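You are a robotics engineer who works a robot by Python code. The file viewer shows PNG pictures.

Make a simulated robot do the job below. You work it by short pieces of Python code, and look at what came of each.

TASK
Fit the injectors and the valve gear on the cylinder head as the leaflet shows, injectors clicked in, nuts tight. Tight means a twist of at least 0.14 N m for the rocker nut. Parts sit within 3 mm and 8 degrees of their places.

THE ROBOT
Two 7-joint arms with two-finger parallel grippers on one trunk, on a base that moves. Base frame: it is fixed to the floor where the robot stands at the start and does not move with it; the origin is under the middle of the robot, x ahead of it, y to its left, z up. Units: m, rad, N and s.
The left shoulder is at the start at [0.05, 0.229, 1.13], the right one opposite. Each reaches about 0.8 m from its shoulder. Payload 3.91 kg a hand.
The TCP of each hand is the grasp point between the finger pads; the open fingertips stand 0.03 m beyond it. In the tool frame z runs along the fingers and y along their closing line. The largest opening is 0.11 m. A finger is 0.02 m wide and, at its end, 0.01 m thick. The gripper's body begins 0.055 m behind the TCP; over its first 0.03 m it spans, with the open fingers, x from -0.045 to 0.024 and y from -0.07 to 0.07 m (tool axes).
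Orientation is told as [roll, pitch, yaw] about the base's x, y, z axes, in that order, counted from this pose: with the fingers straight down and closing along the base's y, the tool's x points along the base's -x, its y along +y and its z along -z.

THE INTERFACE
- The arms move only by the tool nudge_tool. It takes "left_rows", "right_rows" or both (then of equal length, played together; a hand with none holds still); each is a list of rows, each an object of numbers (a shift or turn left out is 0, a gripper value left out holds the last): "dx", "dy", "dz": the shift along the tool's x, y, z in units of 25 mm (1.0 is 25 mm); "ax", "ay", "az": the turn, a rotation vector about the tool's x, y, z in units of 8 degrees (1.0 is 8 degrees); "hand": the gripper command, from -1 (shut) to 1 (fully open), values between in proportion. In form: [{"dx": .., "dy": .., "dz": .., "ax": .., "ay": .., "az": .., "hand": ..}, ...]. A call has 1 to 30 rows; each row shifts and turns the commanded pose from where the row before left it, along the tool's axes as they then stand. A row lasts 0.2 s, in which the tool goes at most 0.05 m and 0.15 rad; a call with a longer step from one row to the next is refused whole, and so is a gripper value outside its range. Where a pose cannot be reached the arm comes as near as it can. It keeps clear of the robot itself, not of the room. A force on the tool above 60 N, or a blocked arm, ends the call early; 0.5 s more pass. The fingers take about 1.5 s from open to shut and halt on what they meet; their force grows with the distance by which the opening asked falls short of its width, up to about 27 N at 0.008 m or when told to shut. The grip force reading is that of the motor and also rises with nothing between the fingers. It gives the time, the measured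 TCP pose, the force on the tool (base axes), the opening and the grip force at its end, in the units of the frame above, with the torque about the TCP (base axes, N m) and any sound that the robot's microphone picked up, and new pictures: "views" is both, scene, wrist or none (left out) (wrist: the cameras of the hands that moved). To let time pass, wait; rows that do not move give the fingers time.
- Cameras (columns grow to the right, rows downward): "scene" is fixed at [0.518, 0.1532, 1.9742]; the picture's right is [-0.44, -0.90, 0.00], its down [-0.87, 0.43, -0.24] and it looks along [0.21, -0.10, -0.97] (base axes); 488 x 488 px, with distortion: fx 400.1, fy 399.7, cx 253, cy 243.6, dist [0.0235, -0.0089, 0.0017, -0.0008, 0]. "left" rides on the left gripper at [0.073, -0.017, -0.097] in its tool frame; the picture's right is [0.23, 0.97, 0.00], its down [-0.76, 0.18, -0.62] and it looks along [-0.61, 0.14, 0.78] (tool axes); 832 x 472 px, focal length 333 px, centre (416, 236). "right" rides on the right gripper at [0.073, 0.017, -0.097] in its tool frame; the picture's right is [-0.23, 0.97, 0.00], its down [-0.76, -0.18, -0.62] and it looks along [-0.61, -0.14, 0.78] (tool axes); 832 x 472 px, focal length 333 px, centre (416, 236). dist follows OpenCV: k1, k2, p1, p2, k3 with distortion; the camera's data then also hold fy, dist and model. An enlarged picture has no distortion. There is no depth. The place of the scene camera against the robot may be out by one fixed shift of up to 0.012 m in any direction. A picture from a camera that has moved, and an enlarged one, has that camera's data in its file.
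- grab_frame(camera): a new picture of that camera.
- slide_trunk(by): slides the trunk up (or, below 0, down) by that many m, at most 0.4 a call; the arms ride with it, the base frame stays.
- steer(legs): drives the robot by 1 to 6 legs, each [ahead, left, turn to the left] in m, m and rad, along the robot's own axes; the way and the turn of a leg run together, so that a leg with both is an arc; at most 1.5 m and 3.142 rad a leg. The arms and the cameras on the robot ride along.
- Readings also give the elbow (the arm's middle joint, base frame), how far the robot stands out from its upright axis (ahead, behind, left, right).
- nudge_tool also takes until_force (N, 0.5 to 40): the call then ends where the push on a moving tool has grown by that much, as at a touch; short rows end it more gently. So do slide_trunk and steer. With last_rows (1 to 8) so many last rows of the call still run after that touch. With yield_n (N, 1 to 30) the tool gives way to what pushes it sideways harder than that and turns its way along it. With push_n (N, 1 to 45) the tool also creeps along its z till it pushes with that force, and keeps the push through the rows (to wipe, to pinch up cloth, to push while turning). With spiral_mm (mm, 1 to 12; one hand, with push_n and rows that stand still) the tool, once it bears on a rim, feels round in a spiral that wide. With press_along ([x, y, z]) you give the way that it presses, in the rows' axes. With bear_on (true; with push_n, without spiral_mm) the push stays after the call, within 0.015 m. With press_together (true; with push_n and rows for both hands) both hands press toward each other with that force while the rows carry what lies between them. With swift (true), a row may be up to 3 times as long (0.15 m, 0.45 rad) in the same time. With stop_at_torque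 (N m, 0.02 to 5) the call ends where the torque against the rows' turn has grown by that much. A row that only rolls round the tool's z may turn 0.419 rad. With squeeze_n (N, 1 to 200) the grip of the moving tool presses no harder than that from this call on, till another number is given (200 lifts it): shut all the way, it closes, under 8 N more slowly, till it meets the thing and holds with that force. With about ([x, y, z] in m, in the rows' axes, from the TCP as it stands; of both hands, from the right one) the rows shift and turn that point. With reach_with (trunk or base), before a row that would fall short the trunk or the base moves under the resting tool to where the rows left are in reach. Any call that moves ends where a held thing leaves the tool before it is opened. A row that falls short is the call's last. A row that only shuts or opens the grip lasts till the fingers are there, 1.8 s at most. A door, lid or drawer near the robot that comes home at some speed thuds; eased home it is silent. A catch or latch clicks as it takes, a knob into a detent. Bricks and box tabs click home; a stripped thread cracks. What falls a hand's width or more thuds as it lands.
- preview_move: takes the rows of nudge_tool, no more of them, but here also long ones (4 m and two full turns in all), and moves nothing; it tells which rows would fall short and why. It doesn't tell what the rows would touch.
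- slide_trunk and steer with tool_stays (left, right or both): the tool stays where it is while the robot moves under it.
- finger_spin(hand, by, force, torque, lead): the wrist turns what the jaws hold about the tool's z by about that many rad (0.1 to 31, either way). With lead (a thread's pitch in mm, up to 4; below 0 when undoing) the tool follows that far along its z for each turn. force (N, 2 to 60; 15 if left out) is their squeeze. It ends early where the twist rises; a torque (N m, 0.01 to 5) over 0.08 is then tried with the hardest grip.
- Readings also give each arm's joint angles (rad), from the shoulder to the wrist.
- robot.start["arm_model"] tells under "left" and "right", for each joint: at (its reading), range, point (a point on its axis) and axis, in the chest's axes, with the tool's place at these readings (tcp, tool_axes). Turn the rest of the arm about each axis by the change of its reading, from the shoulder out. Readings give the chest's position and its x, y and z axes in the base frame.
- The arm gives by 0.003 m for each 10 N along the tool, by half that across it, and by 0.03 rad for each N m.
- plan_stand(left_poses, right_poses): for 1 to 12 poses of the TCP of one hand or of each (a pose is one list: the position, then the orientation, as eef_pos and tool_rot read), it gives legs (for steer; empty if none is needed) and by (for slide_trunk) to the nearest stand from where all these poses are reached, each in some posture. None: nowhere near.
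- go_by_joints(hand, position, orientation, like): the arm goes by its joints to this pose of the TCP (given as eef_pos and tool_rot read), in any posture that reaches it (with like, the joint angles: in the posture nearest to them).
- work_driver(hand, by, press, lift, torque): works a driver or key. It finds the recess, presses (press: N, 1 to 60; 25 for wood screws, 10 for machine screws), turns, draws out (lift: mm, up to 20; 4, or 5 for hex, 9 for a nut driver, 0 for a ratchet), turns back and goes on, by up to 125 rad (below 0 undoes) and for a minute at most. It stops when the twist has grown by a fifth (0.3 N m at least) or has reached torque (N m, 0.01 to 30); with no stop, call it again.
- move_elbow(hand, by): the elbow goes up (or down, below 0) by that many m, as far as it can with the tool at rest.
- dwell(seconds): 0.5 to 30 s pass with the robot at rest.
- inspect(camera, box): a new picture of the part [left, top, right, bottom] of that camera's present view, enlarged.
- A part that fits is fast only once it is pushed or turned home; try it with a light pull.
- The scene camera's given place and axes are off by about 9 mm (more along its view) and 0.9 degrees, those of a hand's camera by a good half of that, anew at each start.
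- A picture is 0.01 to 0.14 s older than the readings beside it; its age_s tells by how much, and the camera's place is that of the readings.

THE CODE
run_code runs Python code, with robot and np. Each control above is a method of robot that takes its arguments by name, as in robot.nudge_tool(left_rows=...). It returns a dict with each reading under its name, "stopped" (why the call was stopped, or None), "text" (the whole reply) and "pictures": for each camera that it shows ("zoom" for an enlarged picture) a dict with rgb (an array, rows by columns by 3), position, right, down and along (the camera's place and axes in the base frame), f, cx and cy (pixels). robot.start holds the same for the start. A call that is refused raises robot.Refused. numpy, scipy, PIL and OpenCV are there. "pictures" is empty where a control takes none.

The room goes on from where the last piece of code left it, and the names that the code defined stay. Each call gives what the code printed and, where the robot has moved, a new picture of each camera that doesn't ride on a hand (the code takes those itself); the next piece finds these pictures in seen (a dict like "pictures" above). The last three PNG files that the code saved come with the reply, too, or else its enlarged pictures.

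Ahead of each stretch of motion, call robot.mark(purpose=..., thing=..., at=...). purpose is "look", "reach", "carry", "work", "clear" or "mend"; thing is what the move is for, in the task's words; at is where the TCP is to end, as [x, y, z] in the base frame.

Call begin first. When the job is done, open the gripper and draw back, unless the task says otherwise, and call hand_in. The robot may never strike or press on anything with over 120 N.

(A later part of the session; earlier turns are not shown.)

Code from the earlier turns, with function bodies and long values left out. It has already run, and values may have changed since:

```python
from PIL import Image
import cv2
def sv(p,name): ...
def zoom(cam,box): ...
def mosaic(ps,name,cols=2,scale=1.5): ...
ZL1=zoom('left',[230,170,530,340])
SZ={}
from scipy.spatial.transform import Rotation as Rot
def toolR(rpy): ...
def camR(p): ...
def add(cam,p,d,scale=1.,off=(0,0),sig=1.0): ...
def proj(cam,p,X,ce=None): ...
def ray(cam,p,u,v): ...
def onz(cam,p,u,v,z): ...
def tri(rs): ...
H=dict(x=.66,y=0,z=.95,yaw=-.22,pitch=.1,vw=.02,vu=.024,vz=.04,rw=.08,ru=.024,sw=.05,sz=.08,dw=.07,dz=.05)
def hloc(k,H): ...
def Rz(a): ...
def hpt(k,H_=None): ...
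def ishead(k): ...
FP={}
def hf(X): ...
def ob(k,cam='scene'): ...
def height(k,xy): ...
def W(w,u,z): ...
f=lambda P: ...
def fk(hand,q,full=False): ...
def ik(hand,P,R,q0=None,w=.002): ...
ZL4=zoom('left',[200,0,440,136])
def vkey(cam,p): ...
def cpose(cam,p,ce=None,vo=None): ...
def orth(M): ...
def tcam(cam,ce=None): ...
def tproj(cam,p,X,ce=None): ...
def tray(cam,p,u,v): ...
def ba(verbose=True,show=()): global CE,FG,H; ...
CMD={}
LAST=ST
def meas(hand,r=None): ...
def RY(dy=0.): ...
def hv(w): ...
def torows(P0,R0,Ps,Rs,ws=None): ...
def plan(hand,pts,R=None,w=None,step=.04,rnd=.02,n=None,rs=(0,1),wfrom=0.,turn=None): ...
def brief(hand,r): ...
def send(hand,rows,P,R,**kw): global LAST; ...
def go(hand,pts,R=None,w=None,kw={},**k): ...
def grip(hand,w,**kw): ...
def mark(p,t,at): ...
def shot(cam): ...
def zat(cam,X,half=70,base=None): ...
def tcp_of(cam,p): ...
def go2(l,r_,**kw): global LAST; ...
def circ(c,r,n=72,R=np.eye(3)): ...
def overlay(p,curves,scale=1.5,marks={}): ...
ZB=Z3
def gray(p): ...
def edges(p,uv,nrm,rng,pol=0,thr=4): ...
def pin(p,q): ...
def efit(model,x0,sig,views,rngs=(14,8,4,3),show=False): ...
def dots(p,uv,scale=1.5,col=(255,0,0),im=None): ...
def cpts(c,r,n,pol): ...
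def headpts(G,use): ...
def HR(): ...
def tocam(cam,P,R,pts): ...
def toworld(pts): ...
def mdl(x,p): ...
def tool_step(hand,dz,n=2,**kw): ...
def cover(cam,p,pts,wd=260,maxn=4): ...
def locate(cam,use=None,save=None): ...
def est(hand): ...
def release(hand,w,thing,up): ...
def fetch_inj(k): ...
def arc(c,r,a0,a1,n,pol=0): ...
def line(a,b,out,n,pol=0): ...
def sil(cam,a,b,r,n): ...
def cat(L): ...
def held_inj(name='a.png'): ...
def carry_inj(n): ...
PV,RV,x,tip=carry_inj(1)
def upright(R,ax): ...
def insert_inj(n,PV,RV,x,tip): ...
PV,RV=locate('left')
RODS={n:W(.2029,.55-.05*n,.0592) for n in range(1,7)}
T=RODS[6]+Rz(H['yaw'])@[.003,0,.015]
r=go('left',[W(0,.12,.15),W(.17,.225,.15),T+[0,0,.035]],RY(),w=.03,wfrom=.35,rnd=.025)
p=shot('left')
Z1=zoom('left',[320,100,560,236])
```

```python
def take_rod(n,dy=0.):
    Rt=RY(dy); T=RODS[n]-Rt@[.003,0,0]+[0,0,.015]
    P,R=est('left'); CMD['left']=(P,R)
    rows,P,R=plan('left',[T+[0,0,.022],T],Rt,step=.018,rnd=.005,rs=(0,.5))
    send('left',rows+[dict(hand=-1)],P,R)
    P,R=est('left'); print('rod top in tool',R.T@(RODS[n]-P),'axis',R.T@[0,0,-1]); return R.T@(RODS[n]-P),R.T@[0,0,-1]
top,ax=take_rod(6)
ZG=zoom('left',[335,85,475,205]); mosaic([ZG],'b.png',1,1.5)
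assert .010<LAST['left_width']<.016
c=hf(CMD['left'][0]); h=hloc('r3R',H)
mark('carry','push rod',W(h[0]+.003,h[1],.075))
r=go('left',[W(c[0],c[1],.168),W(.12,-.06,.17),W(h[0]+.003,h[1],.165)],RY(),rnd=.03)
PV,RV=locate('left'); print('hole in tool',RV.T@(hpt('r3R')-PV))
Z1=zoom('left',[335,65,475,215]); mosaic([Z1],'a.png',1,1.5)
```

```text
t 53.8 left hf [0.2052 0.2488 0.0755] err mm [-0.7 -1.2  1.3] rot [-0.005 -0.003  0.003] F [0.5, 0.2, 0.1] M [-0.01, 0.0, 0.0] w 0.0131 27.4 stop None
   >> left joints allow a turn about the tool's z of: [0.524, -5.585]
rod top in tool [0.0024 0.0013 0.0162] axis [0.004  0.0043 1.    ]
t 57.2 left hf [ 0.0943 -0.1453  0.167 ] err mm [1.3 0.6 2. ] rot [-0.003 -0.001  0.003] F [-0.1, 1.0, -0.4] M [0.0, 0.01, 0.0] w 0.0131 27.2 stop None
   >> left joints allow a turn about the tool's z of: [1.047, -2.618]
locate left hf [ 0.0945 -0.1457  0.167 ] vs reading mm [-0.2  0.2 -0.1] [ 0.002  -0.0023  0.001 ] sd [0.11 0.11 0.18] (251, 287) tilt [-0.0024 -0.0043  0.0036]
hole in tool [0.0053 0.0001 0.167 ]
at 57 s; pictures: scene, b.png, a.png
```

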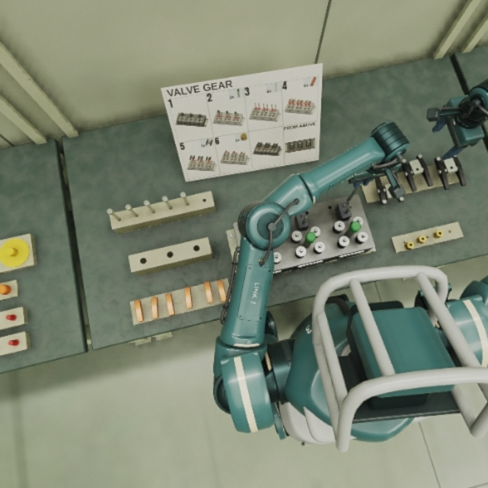

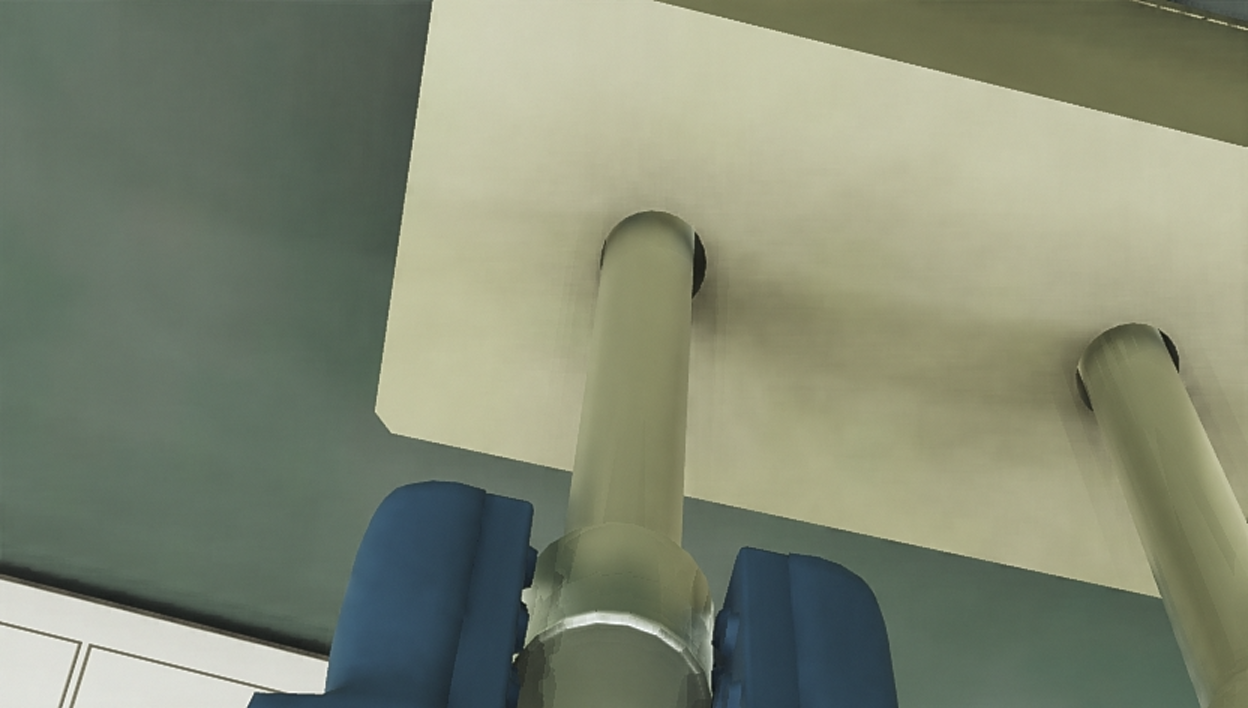

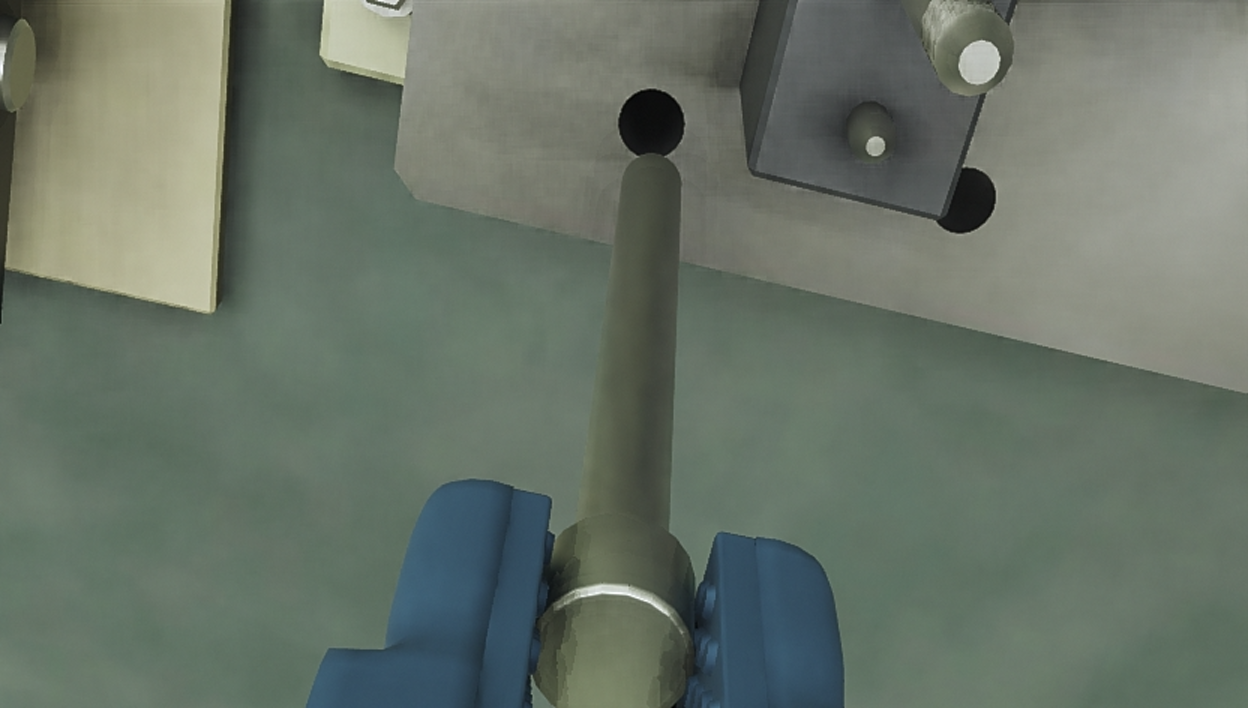

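```python
RL=.128
def held_rod(top,ax,name='a.png',sigL=1e-5,sigt=.01,L0=None):
    v=zoom('left',[335,75,475,235]); v2=zoom('left',[340,80,480,160])
    def mdl(x,p):
        def A(z): return np.array([x[0]+x[3]*z,x[1]+x[4]*z,x[2]+z])
        L=[arc(A(x[5]),x[6],-1.3,1.0,20),arc(A(.0007),.007,-1.1,.9,12),arc(A(.0007),.007,2.,4.,12)]+sil('left',A(.03),A(x[5]-.004),x[6],30)
        return tocam('left',np.zeros(3),np.eye(3),cat(L))
    x,sd,nn,_=efit(mdl,[top[0],0,top[2],ax[0],0,L0 or RL,.0045],[.0007,.0005,.0007,sigt,.01,sigL,.0002],[v,v2],rngs=(12,8,5,3))
    mosaic([dict(rgb=dots(p,pin(p,mdl(x,p)[0]),1.)) for p in(v,v2)],name,2,1)
    tip=np.array([x[0]+x[3]*x[5],x[1]+x[4]*x[5],x[2]+x[5]]); print('held',x,'sd',sd,nn,'tip',tip); return x,tip
c,d=tray('left',Z1,652/1.5,153/1.5); t=(.0024+.0045+.0005-c[0])/d[0]; print('apex',c+t*d)
x,tip=held_rod(top,ax,sigL=.01,sigt=.002,L0=(c+t*d)[2]-.0162)
```

```text
apex [0.0074 0.0002 0.144 ]
held [ 0.002  -0.0001  0.0157  0.004   0.0101  0.13    0.0044] sd [0.0003 0.0001 0.0005 0.002  0.0008 0.0011 0.    ] (128, 131) tip [0.0025 0.0012 0.1458]
at 57 s; pictures: a.png
```

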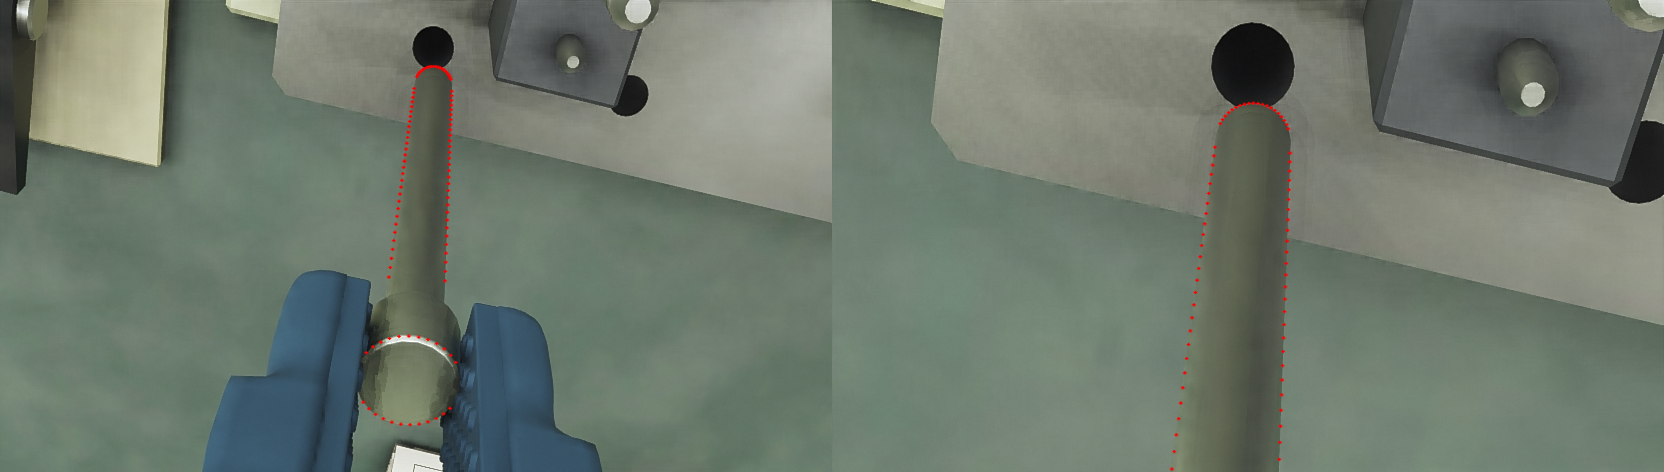

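```python
RL=.13
CMD['left']=(PV,RV); Rt=upright(RV,[x[3],x[4],1])
r=go('left',[hpt('r3R')+[0,0,.004]-Rt@tip],Rt,step=.01)
PV,RV=locate('left'); x,tip=held_rod(x[:3],[x[3]]); print('tip-hole',Rz(-H['yaw'])@(PV+RV@tip-hpt('r3R')))
```

```text
t 58.2 left hf [ 0.092  -0.1462  0.1511] err mm [ 0.1 -0.5  1.4] rot [-0.003  0.004 -0.002] F [-0.1, -0.1, -1.5] M [0.02, 0.01, 0.0] w 0.0131 27.0 stop None
   >> left joints allow a turn about the tool's z of: [1.047, -2.618]
locate left hf [ 0.0919 -0.1462  0.1506] vs reading mm [-0.   0.2 -0.8] [ 0.0017 -0.0012  0.0009] sd [0.1  0.09 0.18] (209, 232) tilt [-0.002   0.001  -0.0009]
held [ 0.0021 -0.0001  0.0156  0.0158  0.0086  0.13    0.0043] sd [0.0003 0.0001 0.0005 0.0018 0.0009 0.     0.0001] (91, 106) tip [0.0041 0.001  0.1456]
tip-hole [-0.0017 -0.001   0.005 ]
at 58 s; pictures: scene, a.png
```

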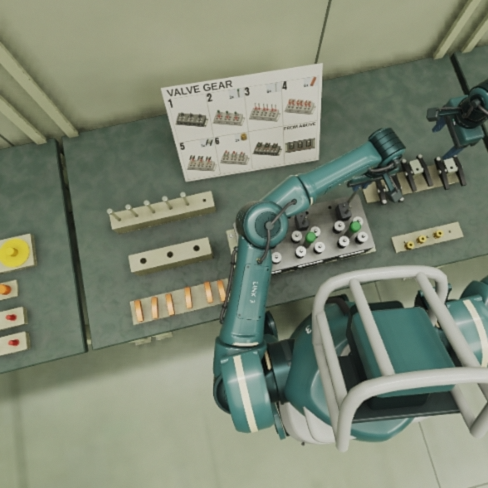

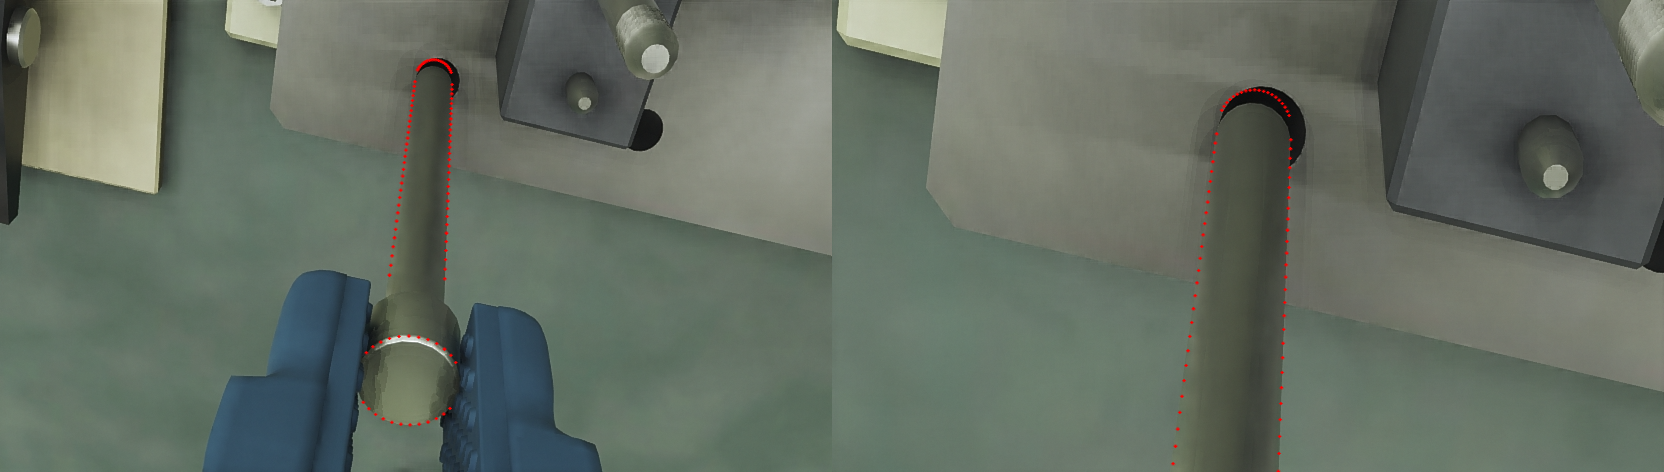

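```python
x=np.array([.002,-.0001,.0157,.004,.0095,.13,.0044]); tip=np.array([.0025,.0011,.1457])
def insert_rod(k,PV,RV,x,tip,zend):
    CMD['left']=(PV,RV); Rt=upright(RV,[x[3],x[4],1]); z0=(PV+RV@tip)[2]-H['z']
    b=hpt(k)-Rt@tip
    mark('work','push rod',b+[0,0,zend])
    return go('left',[b+[0,0,max(z0-.002,.003)],b+[0,0,zend]],Rt,step=.005,rnd=.001,rs=(0,.1),kw=dict(until_force=4))
r=insert_rod('r3R',PV,RV,x,tip,-.076)
PV,RV=locate('left'); print('rod top',hf(PV+RV@x[:3]))
mosaic([zoom('left',[310,95,510,235])],'a.png',1,1.5)
```

```text
t 62.4 left hf [ 0.0911 -0.1455  0.0778] err mm [-0.7  0.2  8.1] rot [-0.001  0.001  0.   ] F [0.0, 1.2, 0.2] M [0.08, -0.05, 0.0] w 0.0131 26.7 stop stopped in row 19 (left hand): the force on the tool changed by as much as was asked; the commanded pose now lies on the row's line, as far along as the tool got
   >> left joints allow a turn about the tool's z of: [1.222, -4.887]
   >> stopped in row 19 (left hand): the force on the tool changed by as much as was asked; the commanded pose now lies on the row's line, as far along as the tool got
locate left hf [ 0.0915 -0.1462  0.0771] vs reading mm [-0.4  0.5 -0.5] [ 0.0012 -0.0015  0.0002] sd [0.06 0.07 0.15] (136, 157) tilt [-0.0007 -0.0008  0.0002]
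rod top [ 0.0896 -0.1465  0.0614]
at 62 s; pictures: scene, a.png
```

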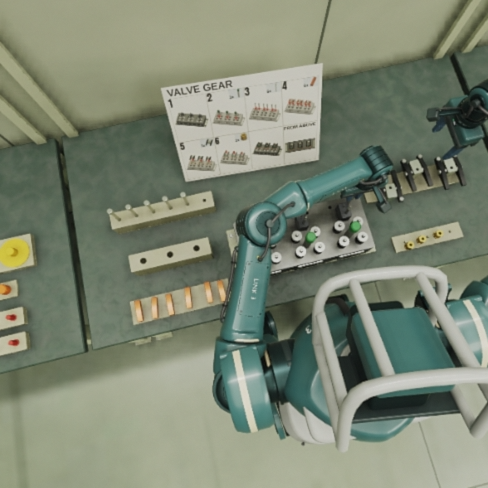

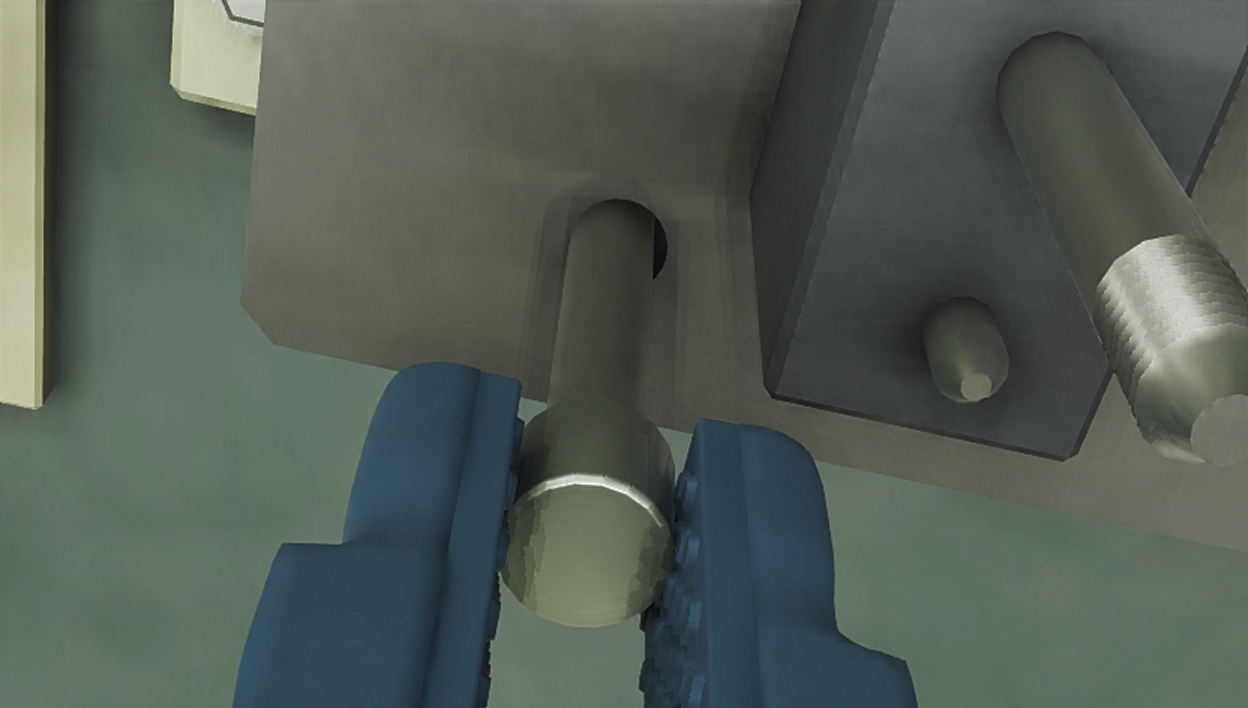

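```python
def held_rod(top,ax,name='a.png'):
    v=zoom('left',[335,75,475,235]); v2=zoom('left',[340,80,480,160])
    def mdl(x,p):
        def A(z): return np.array([x[0]+x[3]*z,x[1]+x[4]*z,x[2]+z])
        L=[arc(A(RL),.0044,-1.0,.7,20,-1),arc(A(.0007),.007,-1.1,.9,12),arc(A(.0007),.007,2.,4.,12)]+sil('left',A(.03),A(RL-.015),.0044,30)
        return tocam('left',np.zeros(3),np.eye(3),cat(L))
    x,sd,nn,_=efit(mdl,[top[0],0,top[2],ax[0],0],[.0007,.0005,.0007,.01,.01],[v,v2],rngs=(12,8,5,3))
    mosaic([dict(rgb=dots(p,pin(p,mdl(x,p)[0]),1.)) for p in(v,v2)],name,2,1)
    tip=np.array([x[0]+x[3]*RL,x[1]+x[4]*RL,x[2]+RL]); print('held',x,nn,'tip',tip); return x,tip
def next_rod(n,k,dy=0.):
    release('left',.026,'push rod',.04)
    c=hf(CMD['left'][0]); Rt=RY(dy); T=RODS[n]-Rt@[.002,0,0]+[0,0,.015]; t=hf(T)
    mark('reach','push rod',T)
    go('left',[W(c[0]+.002,c[1],.118),W(.135,c[1]+.06,.125),W(t[0],t[1],.125),T+[0,0,.03]],Rt,rnd=.025,rs=(.25,.9))
    P,R=est('left'); CMD['left']=(P,R)
    rows,P,R=plan('left',[T+[0,0,.02],T],Rt,step=.018,rnd=.005,rs=(0,.5))
    send('left',rows+[dict(hand=-1)],P,R)
    P,R=est('left'); top,ax=R.T@(RODS[n]-P),R.T@[0,0,-1]; print('top',top,ax)
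    assert .0115<LAST['left_width']<.015
    h=hloc(k,H)+[top[0],0,0]
    mark('carry','push rod',W(h[0],h[1],.077))
    go('left',[W(t[0],t[1],.17),W(.125,h[1]+.07,.172),W(h[0],h[1],.158)],RY(),rnd=.03,rs=(.3,.9))
    PV,RV=locate('left'); x,tip=held_rod(top,ax); print('tip-hole',Rz(-H['yaw'])@(PV+RV@tip-hpt(k)))
    return PV,RV,x,tip
CMD['left']=(PV,RV)
PV,RV,x,tip=next_rod(5,'r3L')
```

```text
t 63.0 left hf [ 0.091  -0.1456  0.0777] err mm [-0.6  0.6  0.6] rot [-0.001  0.002 -0.   ] F [0.6, -0.5, 0.7] M [-0.01, 0.01, 0.0] w 0.0259 0.0 stop None
   >> left joints allow a turn about the tool's z of: [1.222, -4.887]
t 66.9 left hf [0.2034 0.3003 0.1035] err mm [-1.5  0.3 -0.7] rot [-0.005  0.004  0.002] F [0.9, -0.8, 0.2] M [-0.02, 0.0, -0.01] w 0.0259 0.0 stop None
   >> left joints allow a turn about the tool's z of: [0.349, -5.585]
t 68.7 left hf [0.2034 0.2992 0.0734] err mm [-1.5 -0.8 -0.8] rot [ 0.003 -0.002  0.002] F [-0.4, -0.7, 0.2] M [-0.03, -0.01, 0.01] w 0.0128 27.4 stop None
   >> left joints allow a turn about the tool's z of: [0.349, -5.585]
top [0.0013 0.0004 0.0144] [ 0.0014 -0.0037  1.    ]
t 72.1 left hf [ 0.0908 -0.0942  0.1577] err mm [-0.4 -0.3 -0.3] rot [ 0.005 -0.     0.002] F [-0.3, 0.2, -0.9] M [0.0, 0.02, -0.02] w 0.0128 26.4 stop None
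   >> left joints allow a turn about the tool's z of: [1.222, -3.84]
locate left hf [ 0.0916 -0.0941  0.1569] vs reading mm [0.1 0.1 0.1] [ 0.0011 -0.002   0.0015] sd [0.1  0.09 0.15] (262, 317) tilt [ 0.0054 -0.003   0.0037]
held [ 0.002  -0.0001  0.0143  0.0011 -0.0043] (160, 161) tip [ 0.0022 -0.0006  0.1443]
tip-hole [-0.0002 -0.0001  0.0126]
at 72 s; pictures: scene, a.png
```

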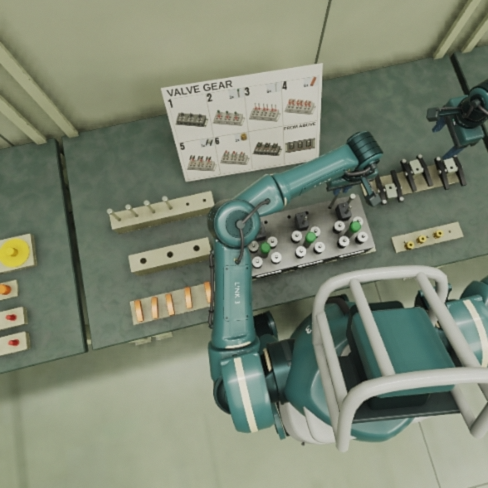

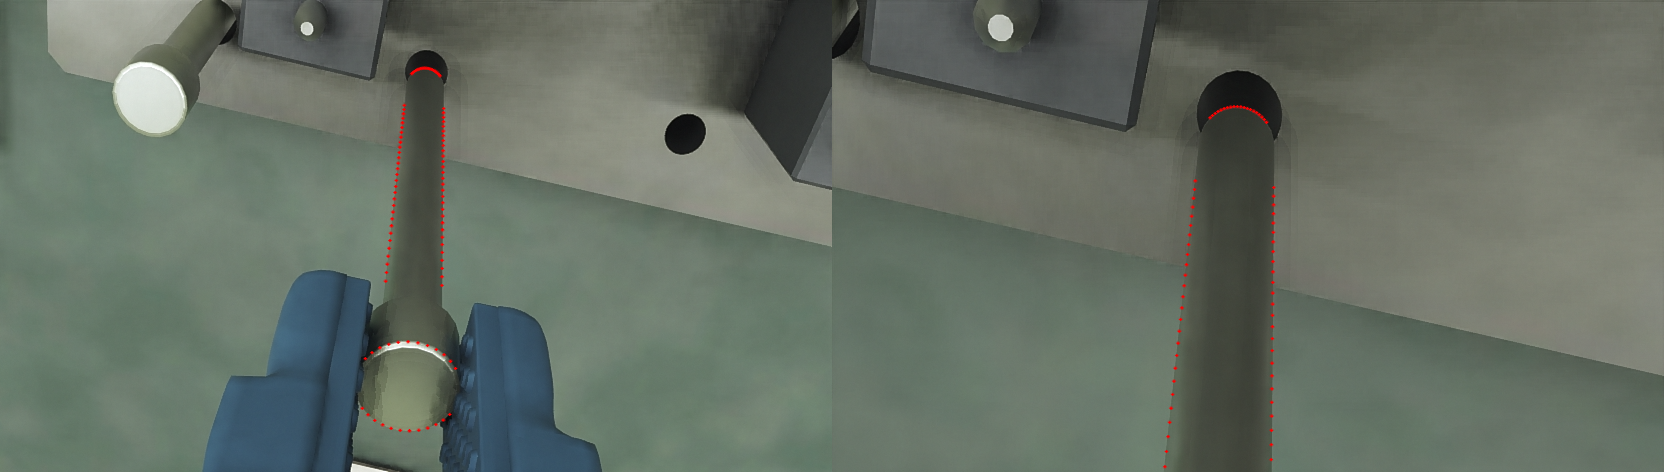

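```python
def seat_rod(k,PV,RV,x,tip):
    r=insert_rod(k,PV,RV,x,tip,-.072)
    P,R=locate('left'); z=hf(P+R@x[:3]); print(k,'rod top',z)
    CMD['left']=(P,R)
    assert abs(z[2]-.0612)<.002, 'not seated'
seat_rod('r3L',PV,RV,x,tip)
PV,RV,x,tip=next_rod(4,'r2R',np.radians(5))
```

```text
t 76.6 left hf [ 0.0926 -0.0939  0.0754] err mm [ 0.7 -0.1  3.2] rot [ 0.001 -0.    -0.002] F [-0.6, 0.3, 0.5] M [0.02, -0.02, -0.01] w 0.0128 26.7 stop stopped in row 19 (left hand): the force on the tool changed by as much as was asked; the commanded pose now lies on the row's line, as far along as the tool got
   >> left joints allow a turn about the tool's z of: [1.222, -4.014]
   >> stopped in row 19 (left hand): the force on the tool changed by as much as was asked; the commanded pose now lies on the row's line, as far along as the tool got
locate left hf [ 0.0917 -0.0932  0.0762] vs reading mm [-0.2  1.1 -0.1] [ 0.0001 -0.0015  0.0009] sd [0.05 0.06 0.11] (121, 140) tilt [-0.0003 -0.0021 -0.001 ]
r3L rod top [ 0.0897 -0.0932  0.0619]
t 77.4 left hf [ 0.0926 -0.0938  0.0754] err mm [ 0.9 -0.6 -0.8] rot [ 0.001  0.002 -0.001] F [0.7, 0.8, 0.0] M [0.04, 0.01, -0.03] w 0.0259 0.1 stop None
   >> left joints allow a turn about the tool's z of: [1.222, -4.014]
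t 80.8 left hf [0.2059 0.3508 0.1025] err mm [ 1.   0.6 -1.7] rot [-0.001  0.004  0.001] F [1.0, -1.0, -0.3] M [-0.03, 0.01, 0.01] w 0.0259 0.0 stop None
   >> left joints allow a turn about the tool's z of: [0.349, -5.585]
t 82.5 left hf [0.2039 0.3497 0.0741] err mm [-1.  -0.5 -0.1] rot [-0.002  0.     0.001] F [0.1, 0.4, 0.7] M [0.03, -0.04, -0.03] w 0.0131 26.8 stop None
   >> left joints allow a turn about the tool's z of: [0.349, -5.585]
top [0.0015 0.0008 0.0153] [-0.0003  0.0011  1.    ]
t 85.8 left hf [ 0.0896 -0.0277  0.159 ] err mm [-1.8 -1.6  1. ] rot [ 0.001  0.004 -0.001] F [0.5, 0.4, -0.3] M [0.02, 0.03, 0.01] w 0.013 26.9 stop None
   >> left joints allow a turn about the tool's z of: [1.222, -5.411]
locate left hf [ 0.0891 -0.0271  0.1588] vs reading mm [-0.7  0.1  0.2] [ 0.0012 -0.0018 -0.0003] sd [0.09 0.09 0.12] (321, 352) tilt [ 0.0021  0.0012 -0.0023]
held [ 0.0019 -0.0001  0.0147 -0.0003  0.0043] (171, 172) tip [0.0018 0.0005 0.1447]
tip-hole [-0.0029 -0.0003  0.0141]
at 86 s; pictures: scene, a.png
```

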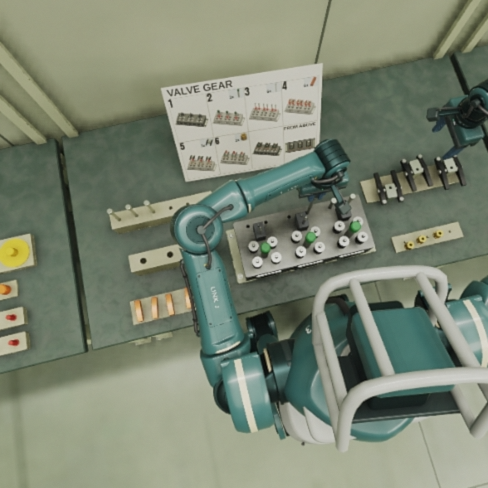

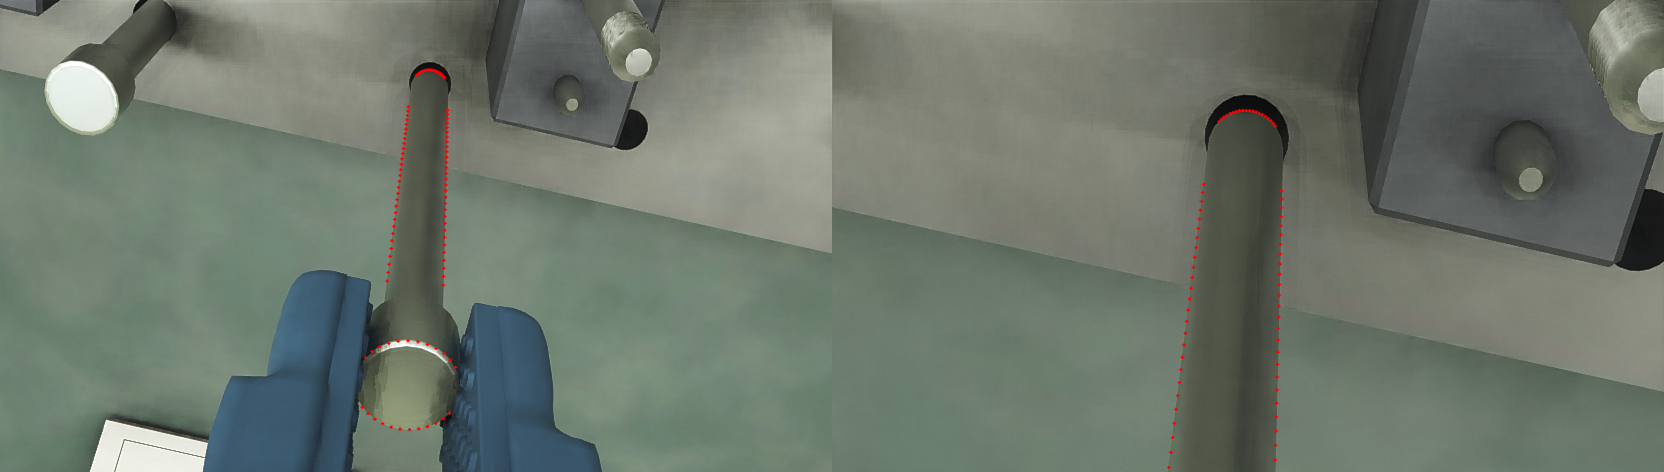

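```python
def insert_rod(k,PV,RV,x,tip,zend):
    CMD['left']=(PV,RV); Rt=upright(RV,[x[3],x[4],1]); z0=(PV+RV@tip)[2]-H['z']
    b=hpt(k)-Rt@tip
    mark('work','push rod',b+[0,0,-.069])
    return go('left',[b+[0,0,max(z0-.005,.005)],b+[0,0,zend]],Rt,step=.005,rnd=.001,rs=(0,.1),kw=dict(until_force=4))
seat_rod('r2R',PV,RV,x,tip)
PV,RV,x,tip=next_rod(3,'r2L',np.radians(10))
```

```text
t 90.3 left hf [ 0.0921 -0.0255  0.0763] err mm [0.3 0.4 3.6] rot [-0.001 -0.001 -0.001] F [-0.8, 1.0, -0.1] M [0.06, 0.05, -0.01] w 0.013 26.9 stop stopped in row 20 (left hand): the force on the tool changed by as much as was asked; the commanded pose now lies on the row's line, as far along as the tool got
   >> left joints allow a turn about the tool's z of: [1.222, -5.236]
   >> stopped in row 20 (left hand): the force on the tool changed by as much as was asked; the commanded pose now lies on the row's line, as far along as the tool got
locate left hf [ 0.0926 -0.0256  0.0767] vs reading mm [-0.2  0.4  0.8] [ 0.0018 -0.0017  0.0008] sd [0.06 0.06 0.11] (124, 146) tilt [ 0.0003 -0.0025 -0.0008]
r2R rod top [ 0.0908 -0.0257  0.0619]
t 90.9 left hf [ 0.0921 -0.0255  0.0763] err mm [-0.5  0.1 -0.3] rot [-0.001  0.001 -0.   ] F [0.0, 0.6, -0.2] M [-0.01, 0.02, 0.0] w 0.0256 0.0 stop None
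   >> left joints allow a turn about the tool's z of: [1.222, -5.236]
t 94.3 left hf [0.2037 0.3997 0.1014] err mm [-1.2 -0.6 -2.8] rot [-0.003  0.002 -0.005] F [-1.2, -0.5, -0.5] M [0.0, 0.0, -0.04] w 0.0256 0.1 stop None
   >> left joints allow a turn about the tool's z of: [0.349, -5.76]
t 96.2 left hf [0.2056 0.4022 0.075 ] err mm [0.7 1.9 0.8] rot [0.    0.002 0.005] F [0.6, 0.8, 0.3] M [0.03, 0.03, -0.03] w 0.013 27.2 stop None
   >> left joints allow a turn about the tool's z of: [0.349, -5.585]
top [ 0.0032 -0.0014  0.0152] [-0.0002  0.0004  1.    ]
t 99.4 left hf [0.0956 0.0285 0.1582] err mm [2.5 2.4 0.2] rot [0.001 0.001 0.005] F [0.3, 1.1, -0.9] M [0.01, 0.0, 0.03] w 0.013 26.9 stop None
   >> left joints allow a turn about the tool's z of: [1.222, -5.411]
locate left hf [0.0961 0.0264 0.158 ] vs reading mm [-0.4 -0.6 -0.2] [-0.0002 -0.0004  0.0007] sd [0.13 0.15 0.13] (183, 212) tilt [ 0.0012 -0.0001  0.0048]
held [ 0.0034 -0.      0.0143 -0.0016 -0.0081] (151, 153) tip [ 0.0032 -0.0011  0.1443]
tip-hole [ 0.0029 -0.0006  0.0137]
at 99 s; pictures: scene, a.png
```

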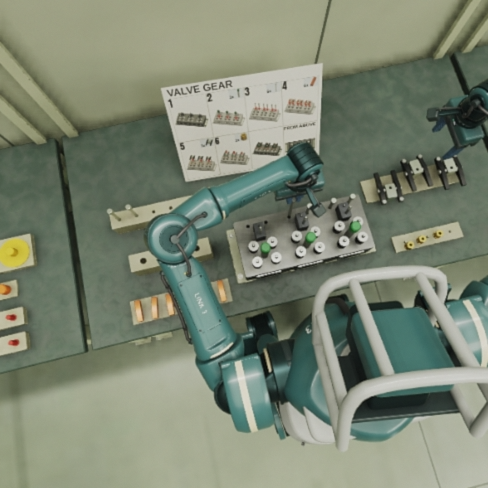

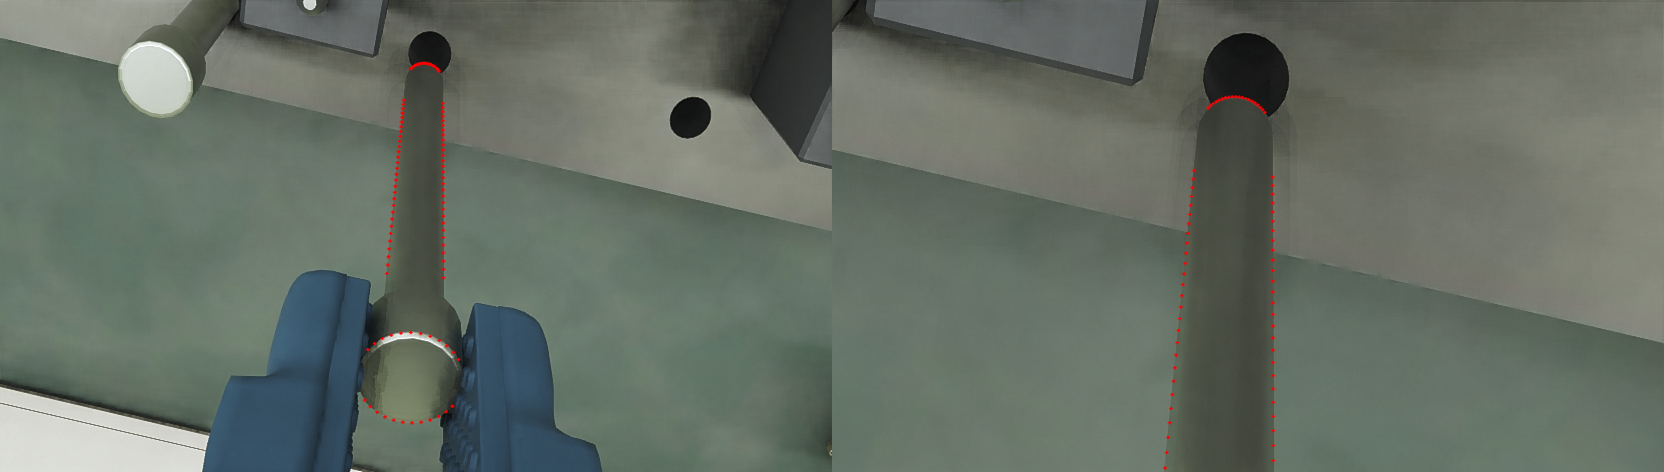

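```python
seat_rod('r2L',PV,RV,x,tip)
PV,RV,x,tip=next_rod(2,'r1R',np.radians(15))
```

```text
t 104.0 left hf [0.0926 0.0255 0.075 ] err mm [-0.8 -0.4  2.7] rot [ 0.001 -0.002 -0.001] F [0.2, 0.5, 0.0] M [0.01, 0.02, 0.02] w 0.013 26.9 stop stopped in row 20 (left hand): the force on the tool changed by as much as was asked; the commanded pose now lies on the row's line, as far along as the tool got
   >> left joints allow a turn about the tool's z of: [1.222, -5.236]
   >> stopped in row 20 (left hand): the force on the tool changed by as much as was asked; the commanded pose now lies on the row's line, as far along as the tool got
locate left hf [0.0931 0.026  0.0761] vs reading mm [-0.1  0.2  0.3] [-0.0015 -0.0012  0.0004] sd [0.05 0.07 0.08] (112, 134) tilt [-0.0006 -0.004  -0.0004]
r2L rod top [0.0897 0.0261 0.0618]
t 104.6 left hf [0.0917 0.0276 0.0745] err mm [-1.3  1.6 -1.5] rot [-0.001  0.004 -0.001] F [1.0, 0.2, -0.7] M [0.01, 0.01, -0.01] w 0.026 0.1 stop None
   >> left joints allow a turn about the tool's z of: [1.222, -5.236]
t 108.2 left hf [0.2045 0.4528 0.1023] err mm [-0.3  2.3 -1.9] rot [-0.003  0.009 -0.005] F [-0.7, 0.6, 0.1] M [0.0, 0.02, 0.0] w 0.026 0.1 stop None
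   >> left joints allow a turn about the tool's z of: [0.175, -5.76]
t 109.8 left hf [0.2048 0.4495 0.0742] err mm [-0.1 -1.   0. ] rot [ 0.001 -0.004  0.005] F [-0.4, 0.1, -0.2] M [0.0, -0.02, 0.0] w 0.0131 26.9 stop None
   >> left joints allow a turn about the tool's z of: [0.349, -5.76]
top [0.0025 0.0019 0.0143] [ 0.0042 -0.      1.    ]
t 113.0 left hf [0.0921 0.0914 0.1554] err mm [-0.3 -2.4 -2.6] rot [ 0.004 -0.002  0.005] F [0.4, -0.7, 0.2] M [-0.04, 0.04, 0.06] w 0.013 27.1 stop None
   >> left joints allow a turn about the tool's z of: [1.047, -5.236]
locate left hf [0.0929 0.0919 0.1562] vs reading mm [0.7 0.5 0.4] [ 0.0002 -0.001   0.0009] sd [0.15 0.13 0.13] (79, 97) tilt [ 0.0041 -0.0037  0.0049]
held [ 0.0027 -0.0001  0.0137  0.0015  0.0054] (163, 164) tip [0.0029 0.0006 0.1437]
tip-hole [ 0.0005 -0.0006  0.0125]
at 113 s; pictures: scene, a.png
```

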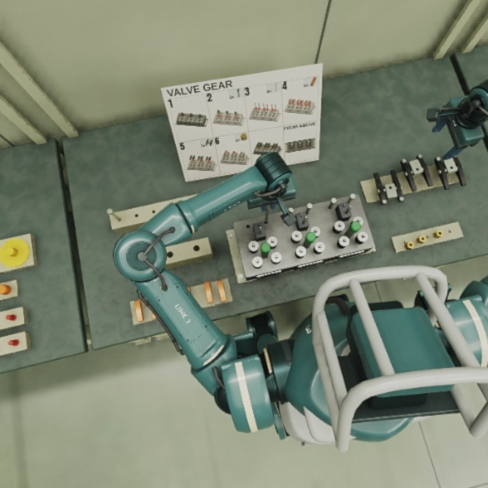

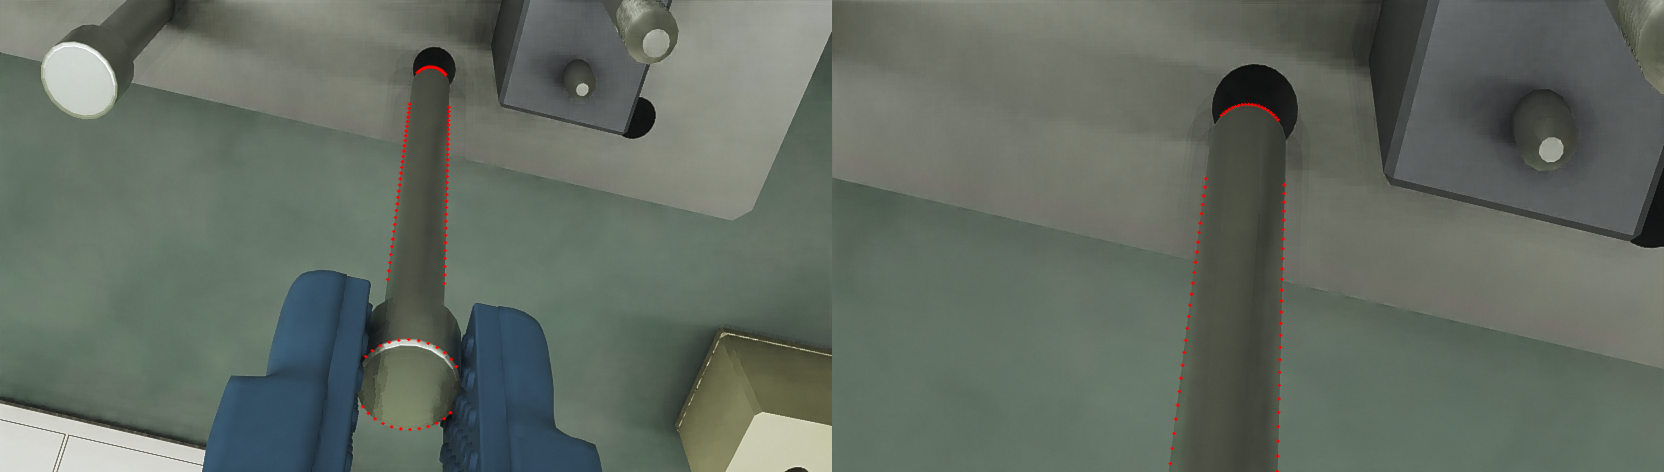

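```python
seat_rod('r1R',PV,RV,x,tip)
PV,RV,x,tip=next_rod(1,'r1L',np.radians(25))
```

```text
t 117.5 left hf [0.0926 0.0929 0.0763] err mm [ 0.  -1.2  4.6] rot [-0.     0.003 -0.   ] F [0.7, 0.7, 0.4] M [0.06, -0.01, -0.02] w 0.013 26.8 stop stopped in row 19 (left hand): the force on the tool changed by as much as was asked; the commanded pose now lies on the row's line, as far along as the tool got
   >> left joints allow a turn about the tool's z of: [1.047, -5.236]
   >> stopped in row 19 (left hand): the force on the tool changed by as much as was asked; the commanded pose now lies on the row's line, as far along as the tool got
locate left hf [0.0934 0.0939 0.0754] vs reading mm [-0.   0.6 -0.3] [-0.0007 -0.0026  0.0003] sd [0.06 0.07 0.12] (84, 101) tilt [-0.     -0.0014 -0.0003]
r1R rod top [0.0907 0.0937 0.0617]
t 118.1 left hf [0.0931 0.0928 0.0762] err mm [-0.2 -1.1  0.8] rot [-0.     0.004  0.   ] F [-0.3, -0.3, 0.0] M [-0.01, 0.03, 0.01] w 0.0259 0.0 stop None
   >> left joints allow a turn about the tool's z of: [1.047, -5.236]
t 121.4 left hf [0.2059 0.5012 0.1028] err mm [ 1.2  0.4 -1.4] rot [-0.002  0.002  0.002] F [0.5, -1.3, -0.3] M [-0.01, -0.01, 0.0] w 0.0259 0.0 stop None
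   >> left joints allow a turn about the tool's z of: [0.349, -5.76]
t 123.2 left hf [0.2046 0.502  0.0733] err mm [-0.1  1.1 -0.9] rot [-0.003  0.002 -0.005] F [0.4, 0.2, 1.3] M [0.02, 0.01, -0.01] w 0.0128 27.1 stop None
   >> left joints allow a turn about the tool's z of: [0.349, -5.76]
top [ 0.0017 -0.0013  0.0148] [-0.0015  0.0018  1.    ]
t 126.5 left hf [0.0924 0.1453 0.158 ] err mm [ 0.7 -0.6  0. ] rot [-0.    -0.002 -0.002] F [0.0, -0.7, -0.5] M [0.01, -0.01, -0.01] w 0.0128 26.8 stop None
   >> left joints allow a turn about the tool's z of: [1.047, -5.236]
locate left hf [0.0924 0.1457 0.1579] vs reading mm [-0.1  0.5  0.3] [-0.0003  0.0014 -0.0005] sd [0.15 0.13 0.3 ] (75, 95) tilt [-0.0002 -0.0007 -0.0034]
held [ 0.0026 -0.      0.0144 -0.0007 -0.0036] (171, 171) tip [ 0.0025 -0.0005  0.1444]
tip-hole [ 0.0001 -0.0008  0.0135]
at 126 s; pictures: scene, a.png
```

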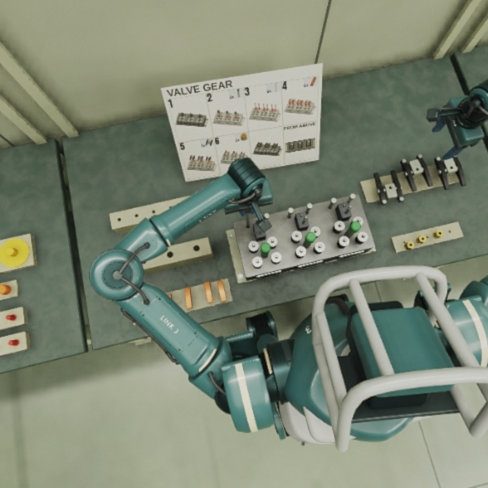

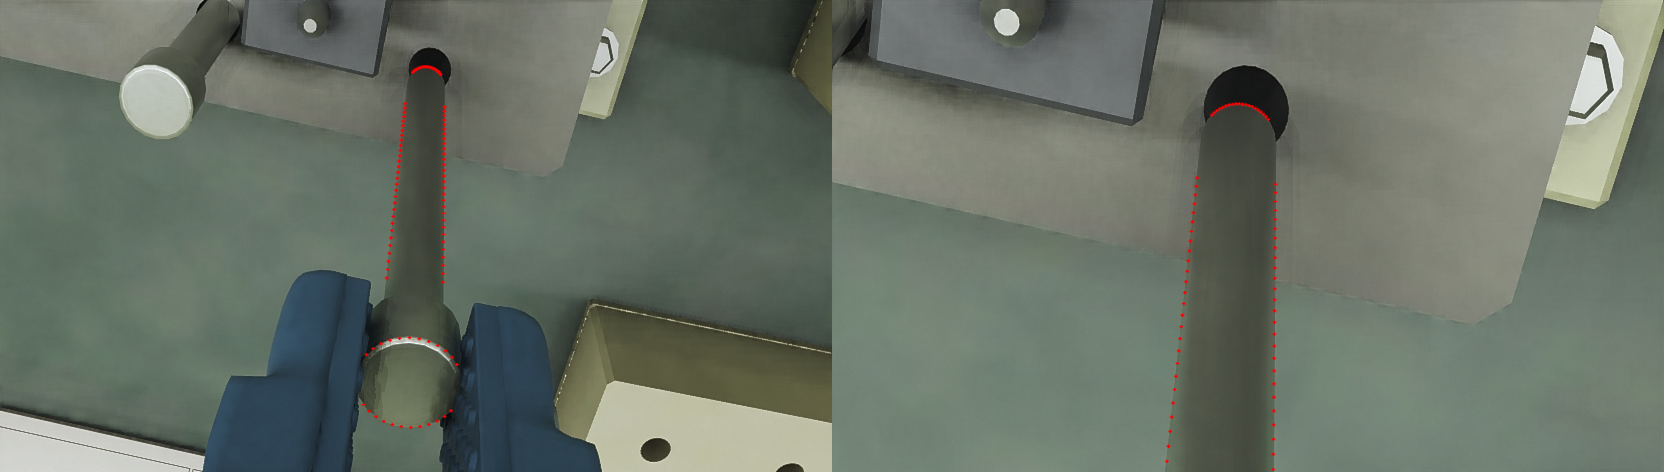

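```python
seat_rod('r1L',PV,RV,x,tip)
SB={1:dict(BL=(114,494),BR=(177,481),FR=(220,731),FL=(157,744)),2:dict(BL=(318,450),BR=(382,444),FR=(394,698),FL=(331,704)),3:dict(BL=(486,419),BR=(548,405),FR=(595,652),FL=(533,666)),4:dict(BL=(716,333),BR=(778,325),FR=(803,574),FL=(741,583)),5:dict(BL=(1446,332),BR=(1507,320),FR=(1554,565),FL=(1493,577)),6:dict(BL=(1602,317),BR=(1662,304),FR=(1716,547),FL=(1656,561))}
LB={6:dict(BR=(33,901),BL=(93,916)),5:dict(BR=(172,963),BL=(233,979)),4:dict(FR=(548,726),FL=(607,750),BR=(397,1008),BL=(452,1029)),3:dict(FR=(775,755),FL=(833,772),BR=(622,1041),BL=(677,1053)),2:dict(FR=(957,813),FL=(1008,838),BR=(765,1077),BL=(813,1099)),1:dict(FR=(1106,869),FL=(1161,886),BR=(929,1133),BL=(979,1147))}
def sray(n,k):
    u,v=SB[n][k]; return ray('scene',SZ['br1'],u/2,v/2) if n<5 else ray('scene',SZ['br2'],(u-976)/2,v/2)
zs=[]
for n in LB:
    for k,(u,v) in LB[n].items(): X=hf(tri([sray(n,k),ray('left',ZB,u/1.5,(v-708)/1.5)])); zs.append(X[2])
print(np.round(zs,4)); zb=np.mean(zs); BR_={}
for n in SB:
    C={}
    for k in SB[n]: c,d=sray(n,k); C[k]=hf(c+d*(H['z']+zb-c[2])/d[2])
    ctr=np.mean(list(C.values()),0); a=(C['BL']+C['BR']-C['FL']-C['FR'])/2; b=(C['BL']+C['FL']-C['BR']-C['FR'])/2
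    BR_[n]=(ctr,np.arctan2(a[1],a[0])); print(n,ctr,np.degrees(BR_[n][1]).round(1),np.linalg.norm(a).round(4),np.linalg.norm(b).round(4))
print({k:hf(FP[k]) for k in FP if k[0]=='p'})
im=np.asarray(ZL1['rgb'])[60:320,370:832]; Image.fromarray(cv2.resize(im.astype(np.uint8),None,fx=3,fy=3,interpolation=cv2.INTER_CUBIC)).save('a.png')
mosaic([zoom('left',[500,120,832,330]),zoom('scene',[305,72,325,92])],'b.png',2,1)
```

```text
t 131.1 left hf [0.0921 0.1468 0.075 ] err mm [-0.4  0.9  2.7] rot [ 0.003 -0.     0.002] F [-0.4, -1.3, 0.9] M [-0.05, 0.01, 0.0] w 0.0128 27.2 stop stopped in row 20 (left hand): the force on the tool changed by as much as was asked; the commanded pose now lies on the row's line, as far along as the tool got
   >> left joints allow a turn about the tool's z of: [1.047, -5.236]
   >> stopped in row 20 (left hand): the force on the tool changed by as much as was asked; the commanded pose now lies on the row's line, as far along as the tool got
locate left hf [0.092  0.1466 0.0764] vs reading mm [-0.4  0.3  0.8] [-0.002   0.0013 -0.0006] sd [0.06 0.07 0.19] (59, 69) tilt [0.0017 0.0008 0.0002]
r1L rod top [0.0894 0.1467 0.0621]
[-0.0606 -0.0589 -0.0614 -0.0572 -0.0628 -0.0612 -0.0618 -0.0597 -0.0607 -0.0608 -0.0603 -0.0602 -0.0622 -0.0616 -0.0612 -0.061  -0.0615 -0.0609 -0.0604
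 -0.0605]
1 [-0.062   0.4996 -0.0608] -0.1 0.0597 0.0149
2 [-0.0636  0.4548 -0.0608] -7.5 0.0595 0.0149
3 [-0.0649  0.411  -0.0608] -0.1 0.0594 0.0148
4 [-0.0582  0.357  -0.0608] -5.7 0.0593 0.0147
5 [-0.0569  0.2974 -0.0608] -1.3 0.0595 0.0147
6 [-0.062   0.2599 -0.0608] -0.1 0.0595 0.0146
{'pBL': array([-0.0282,  0.5232, -0.0725]), 'pBR': array([-0.0291,  0.2361, -0.0715]), 'pFL': array([-0.0952,  0.5236, -0.0744]), 'pFR': array([-0.0961,  0.2363, -0.0721])}
at 131 s; pictures: scene, a.png, b.png
```

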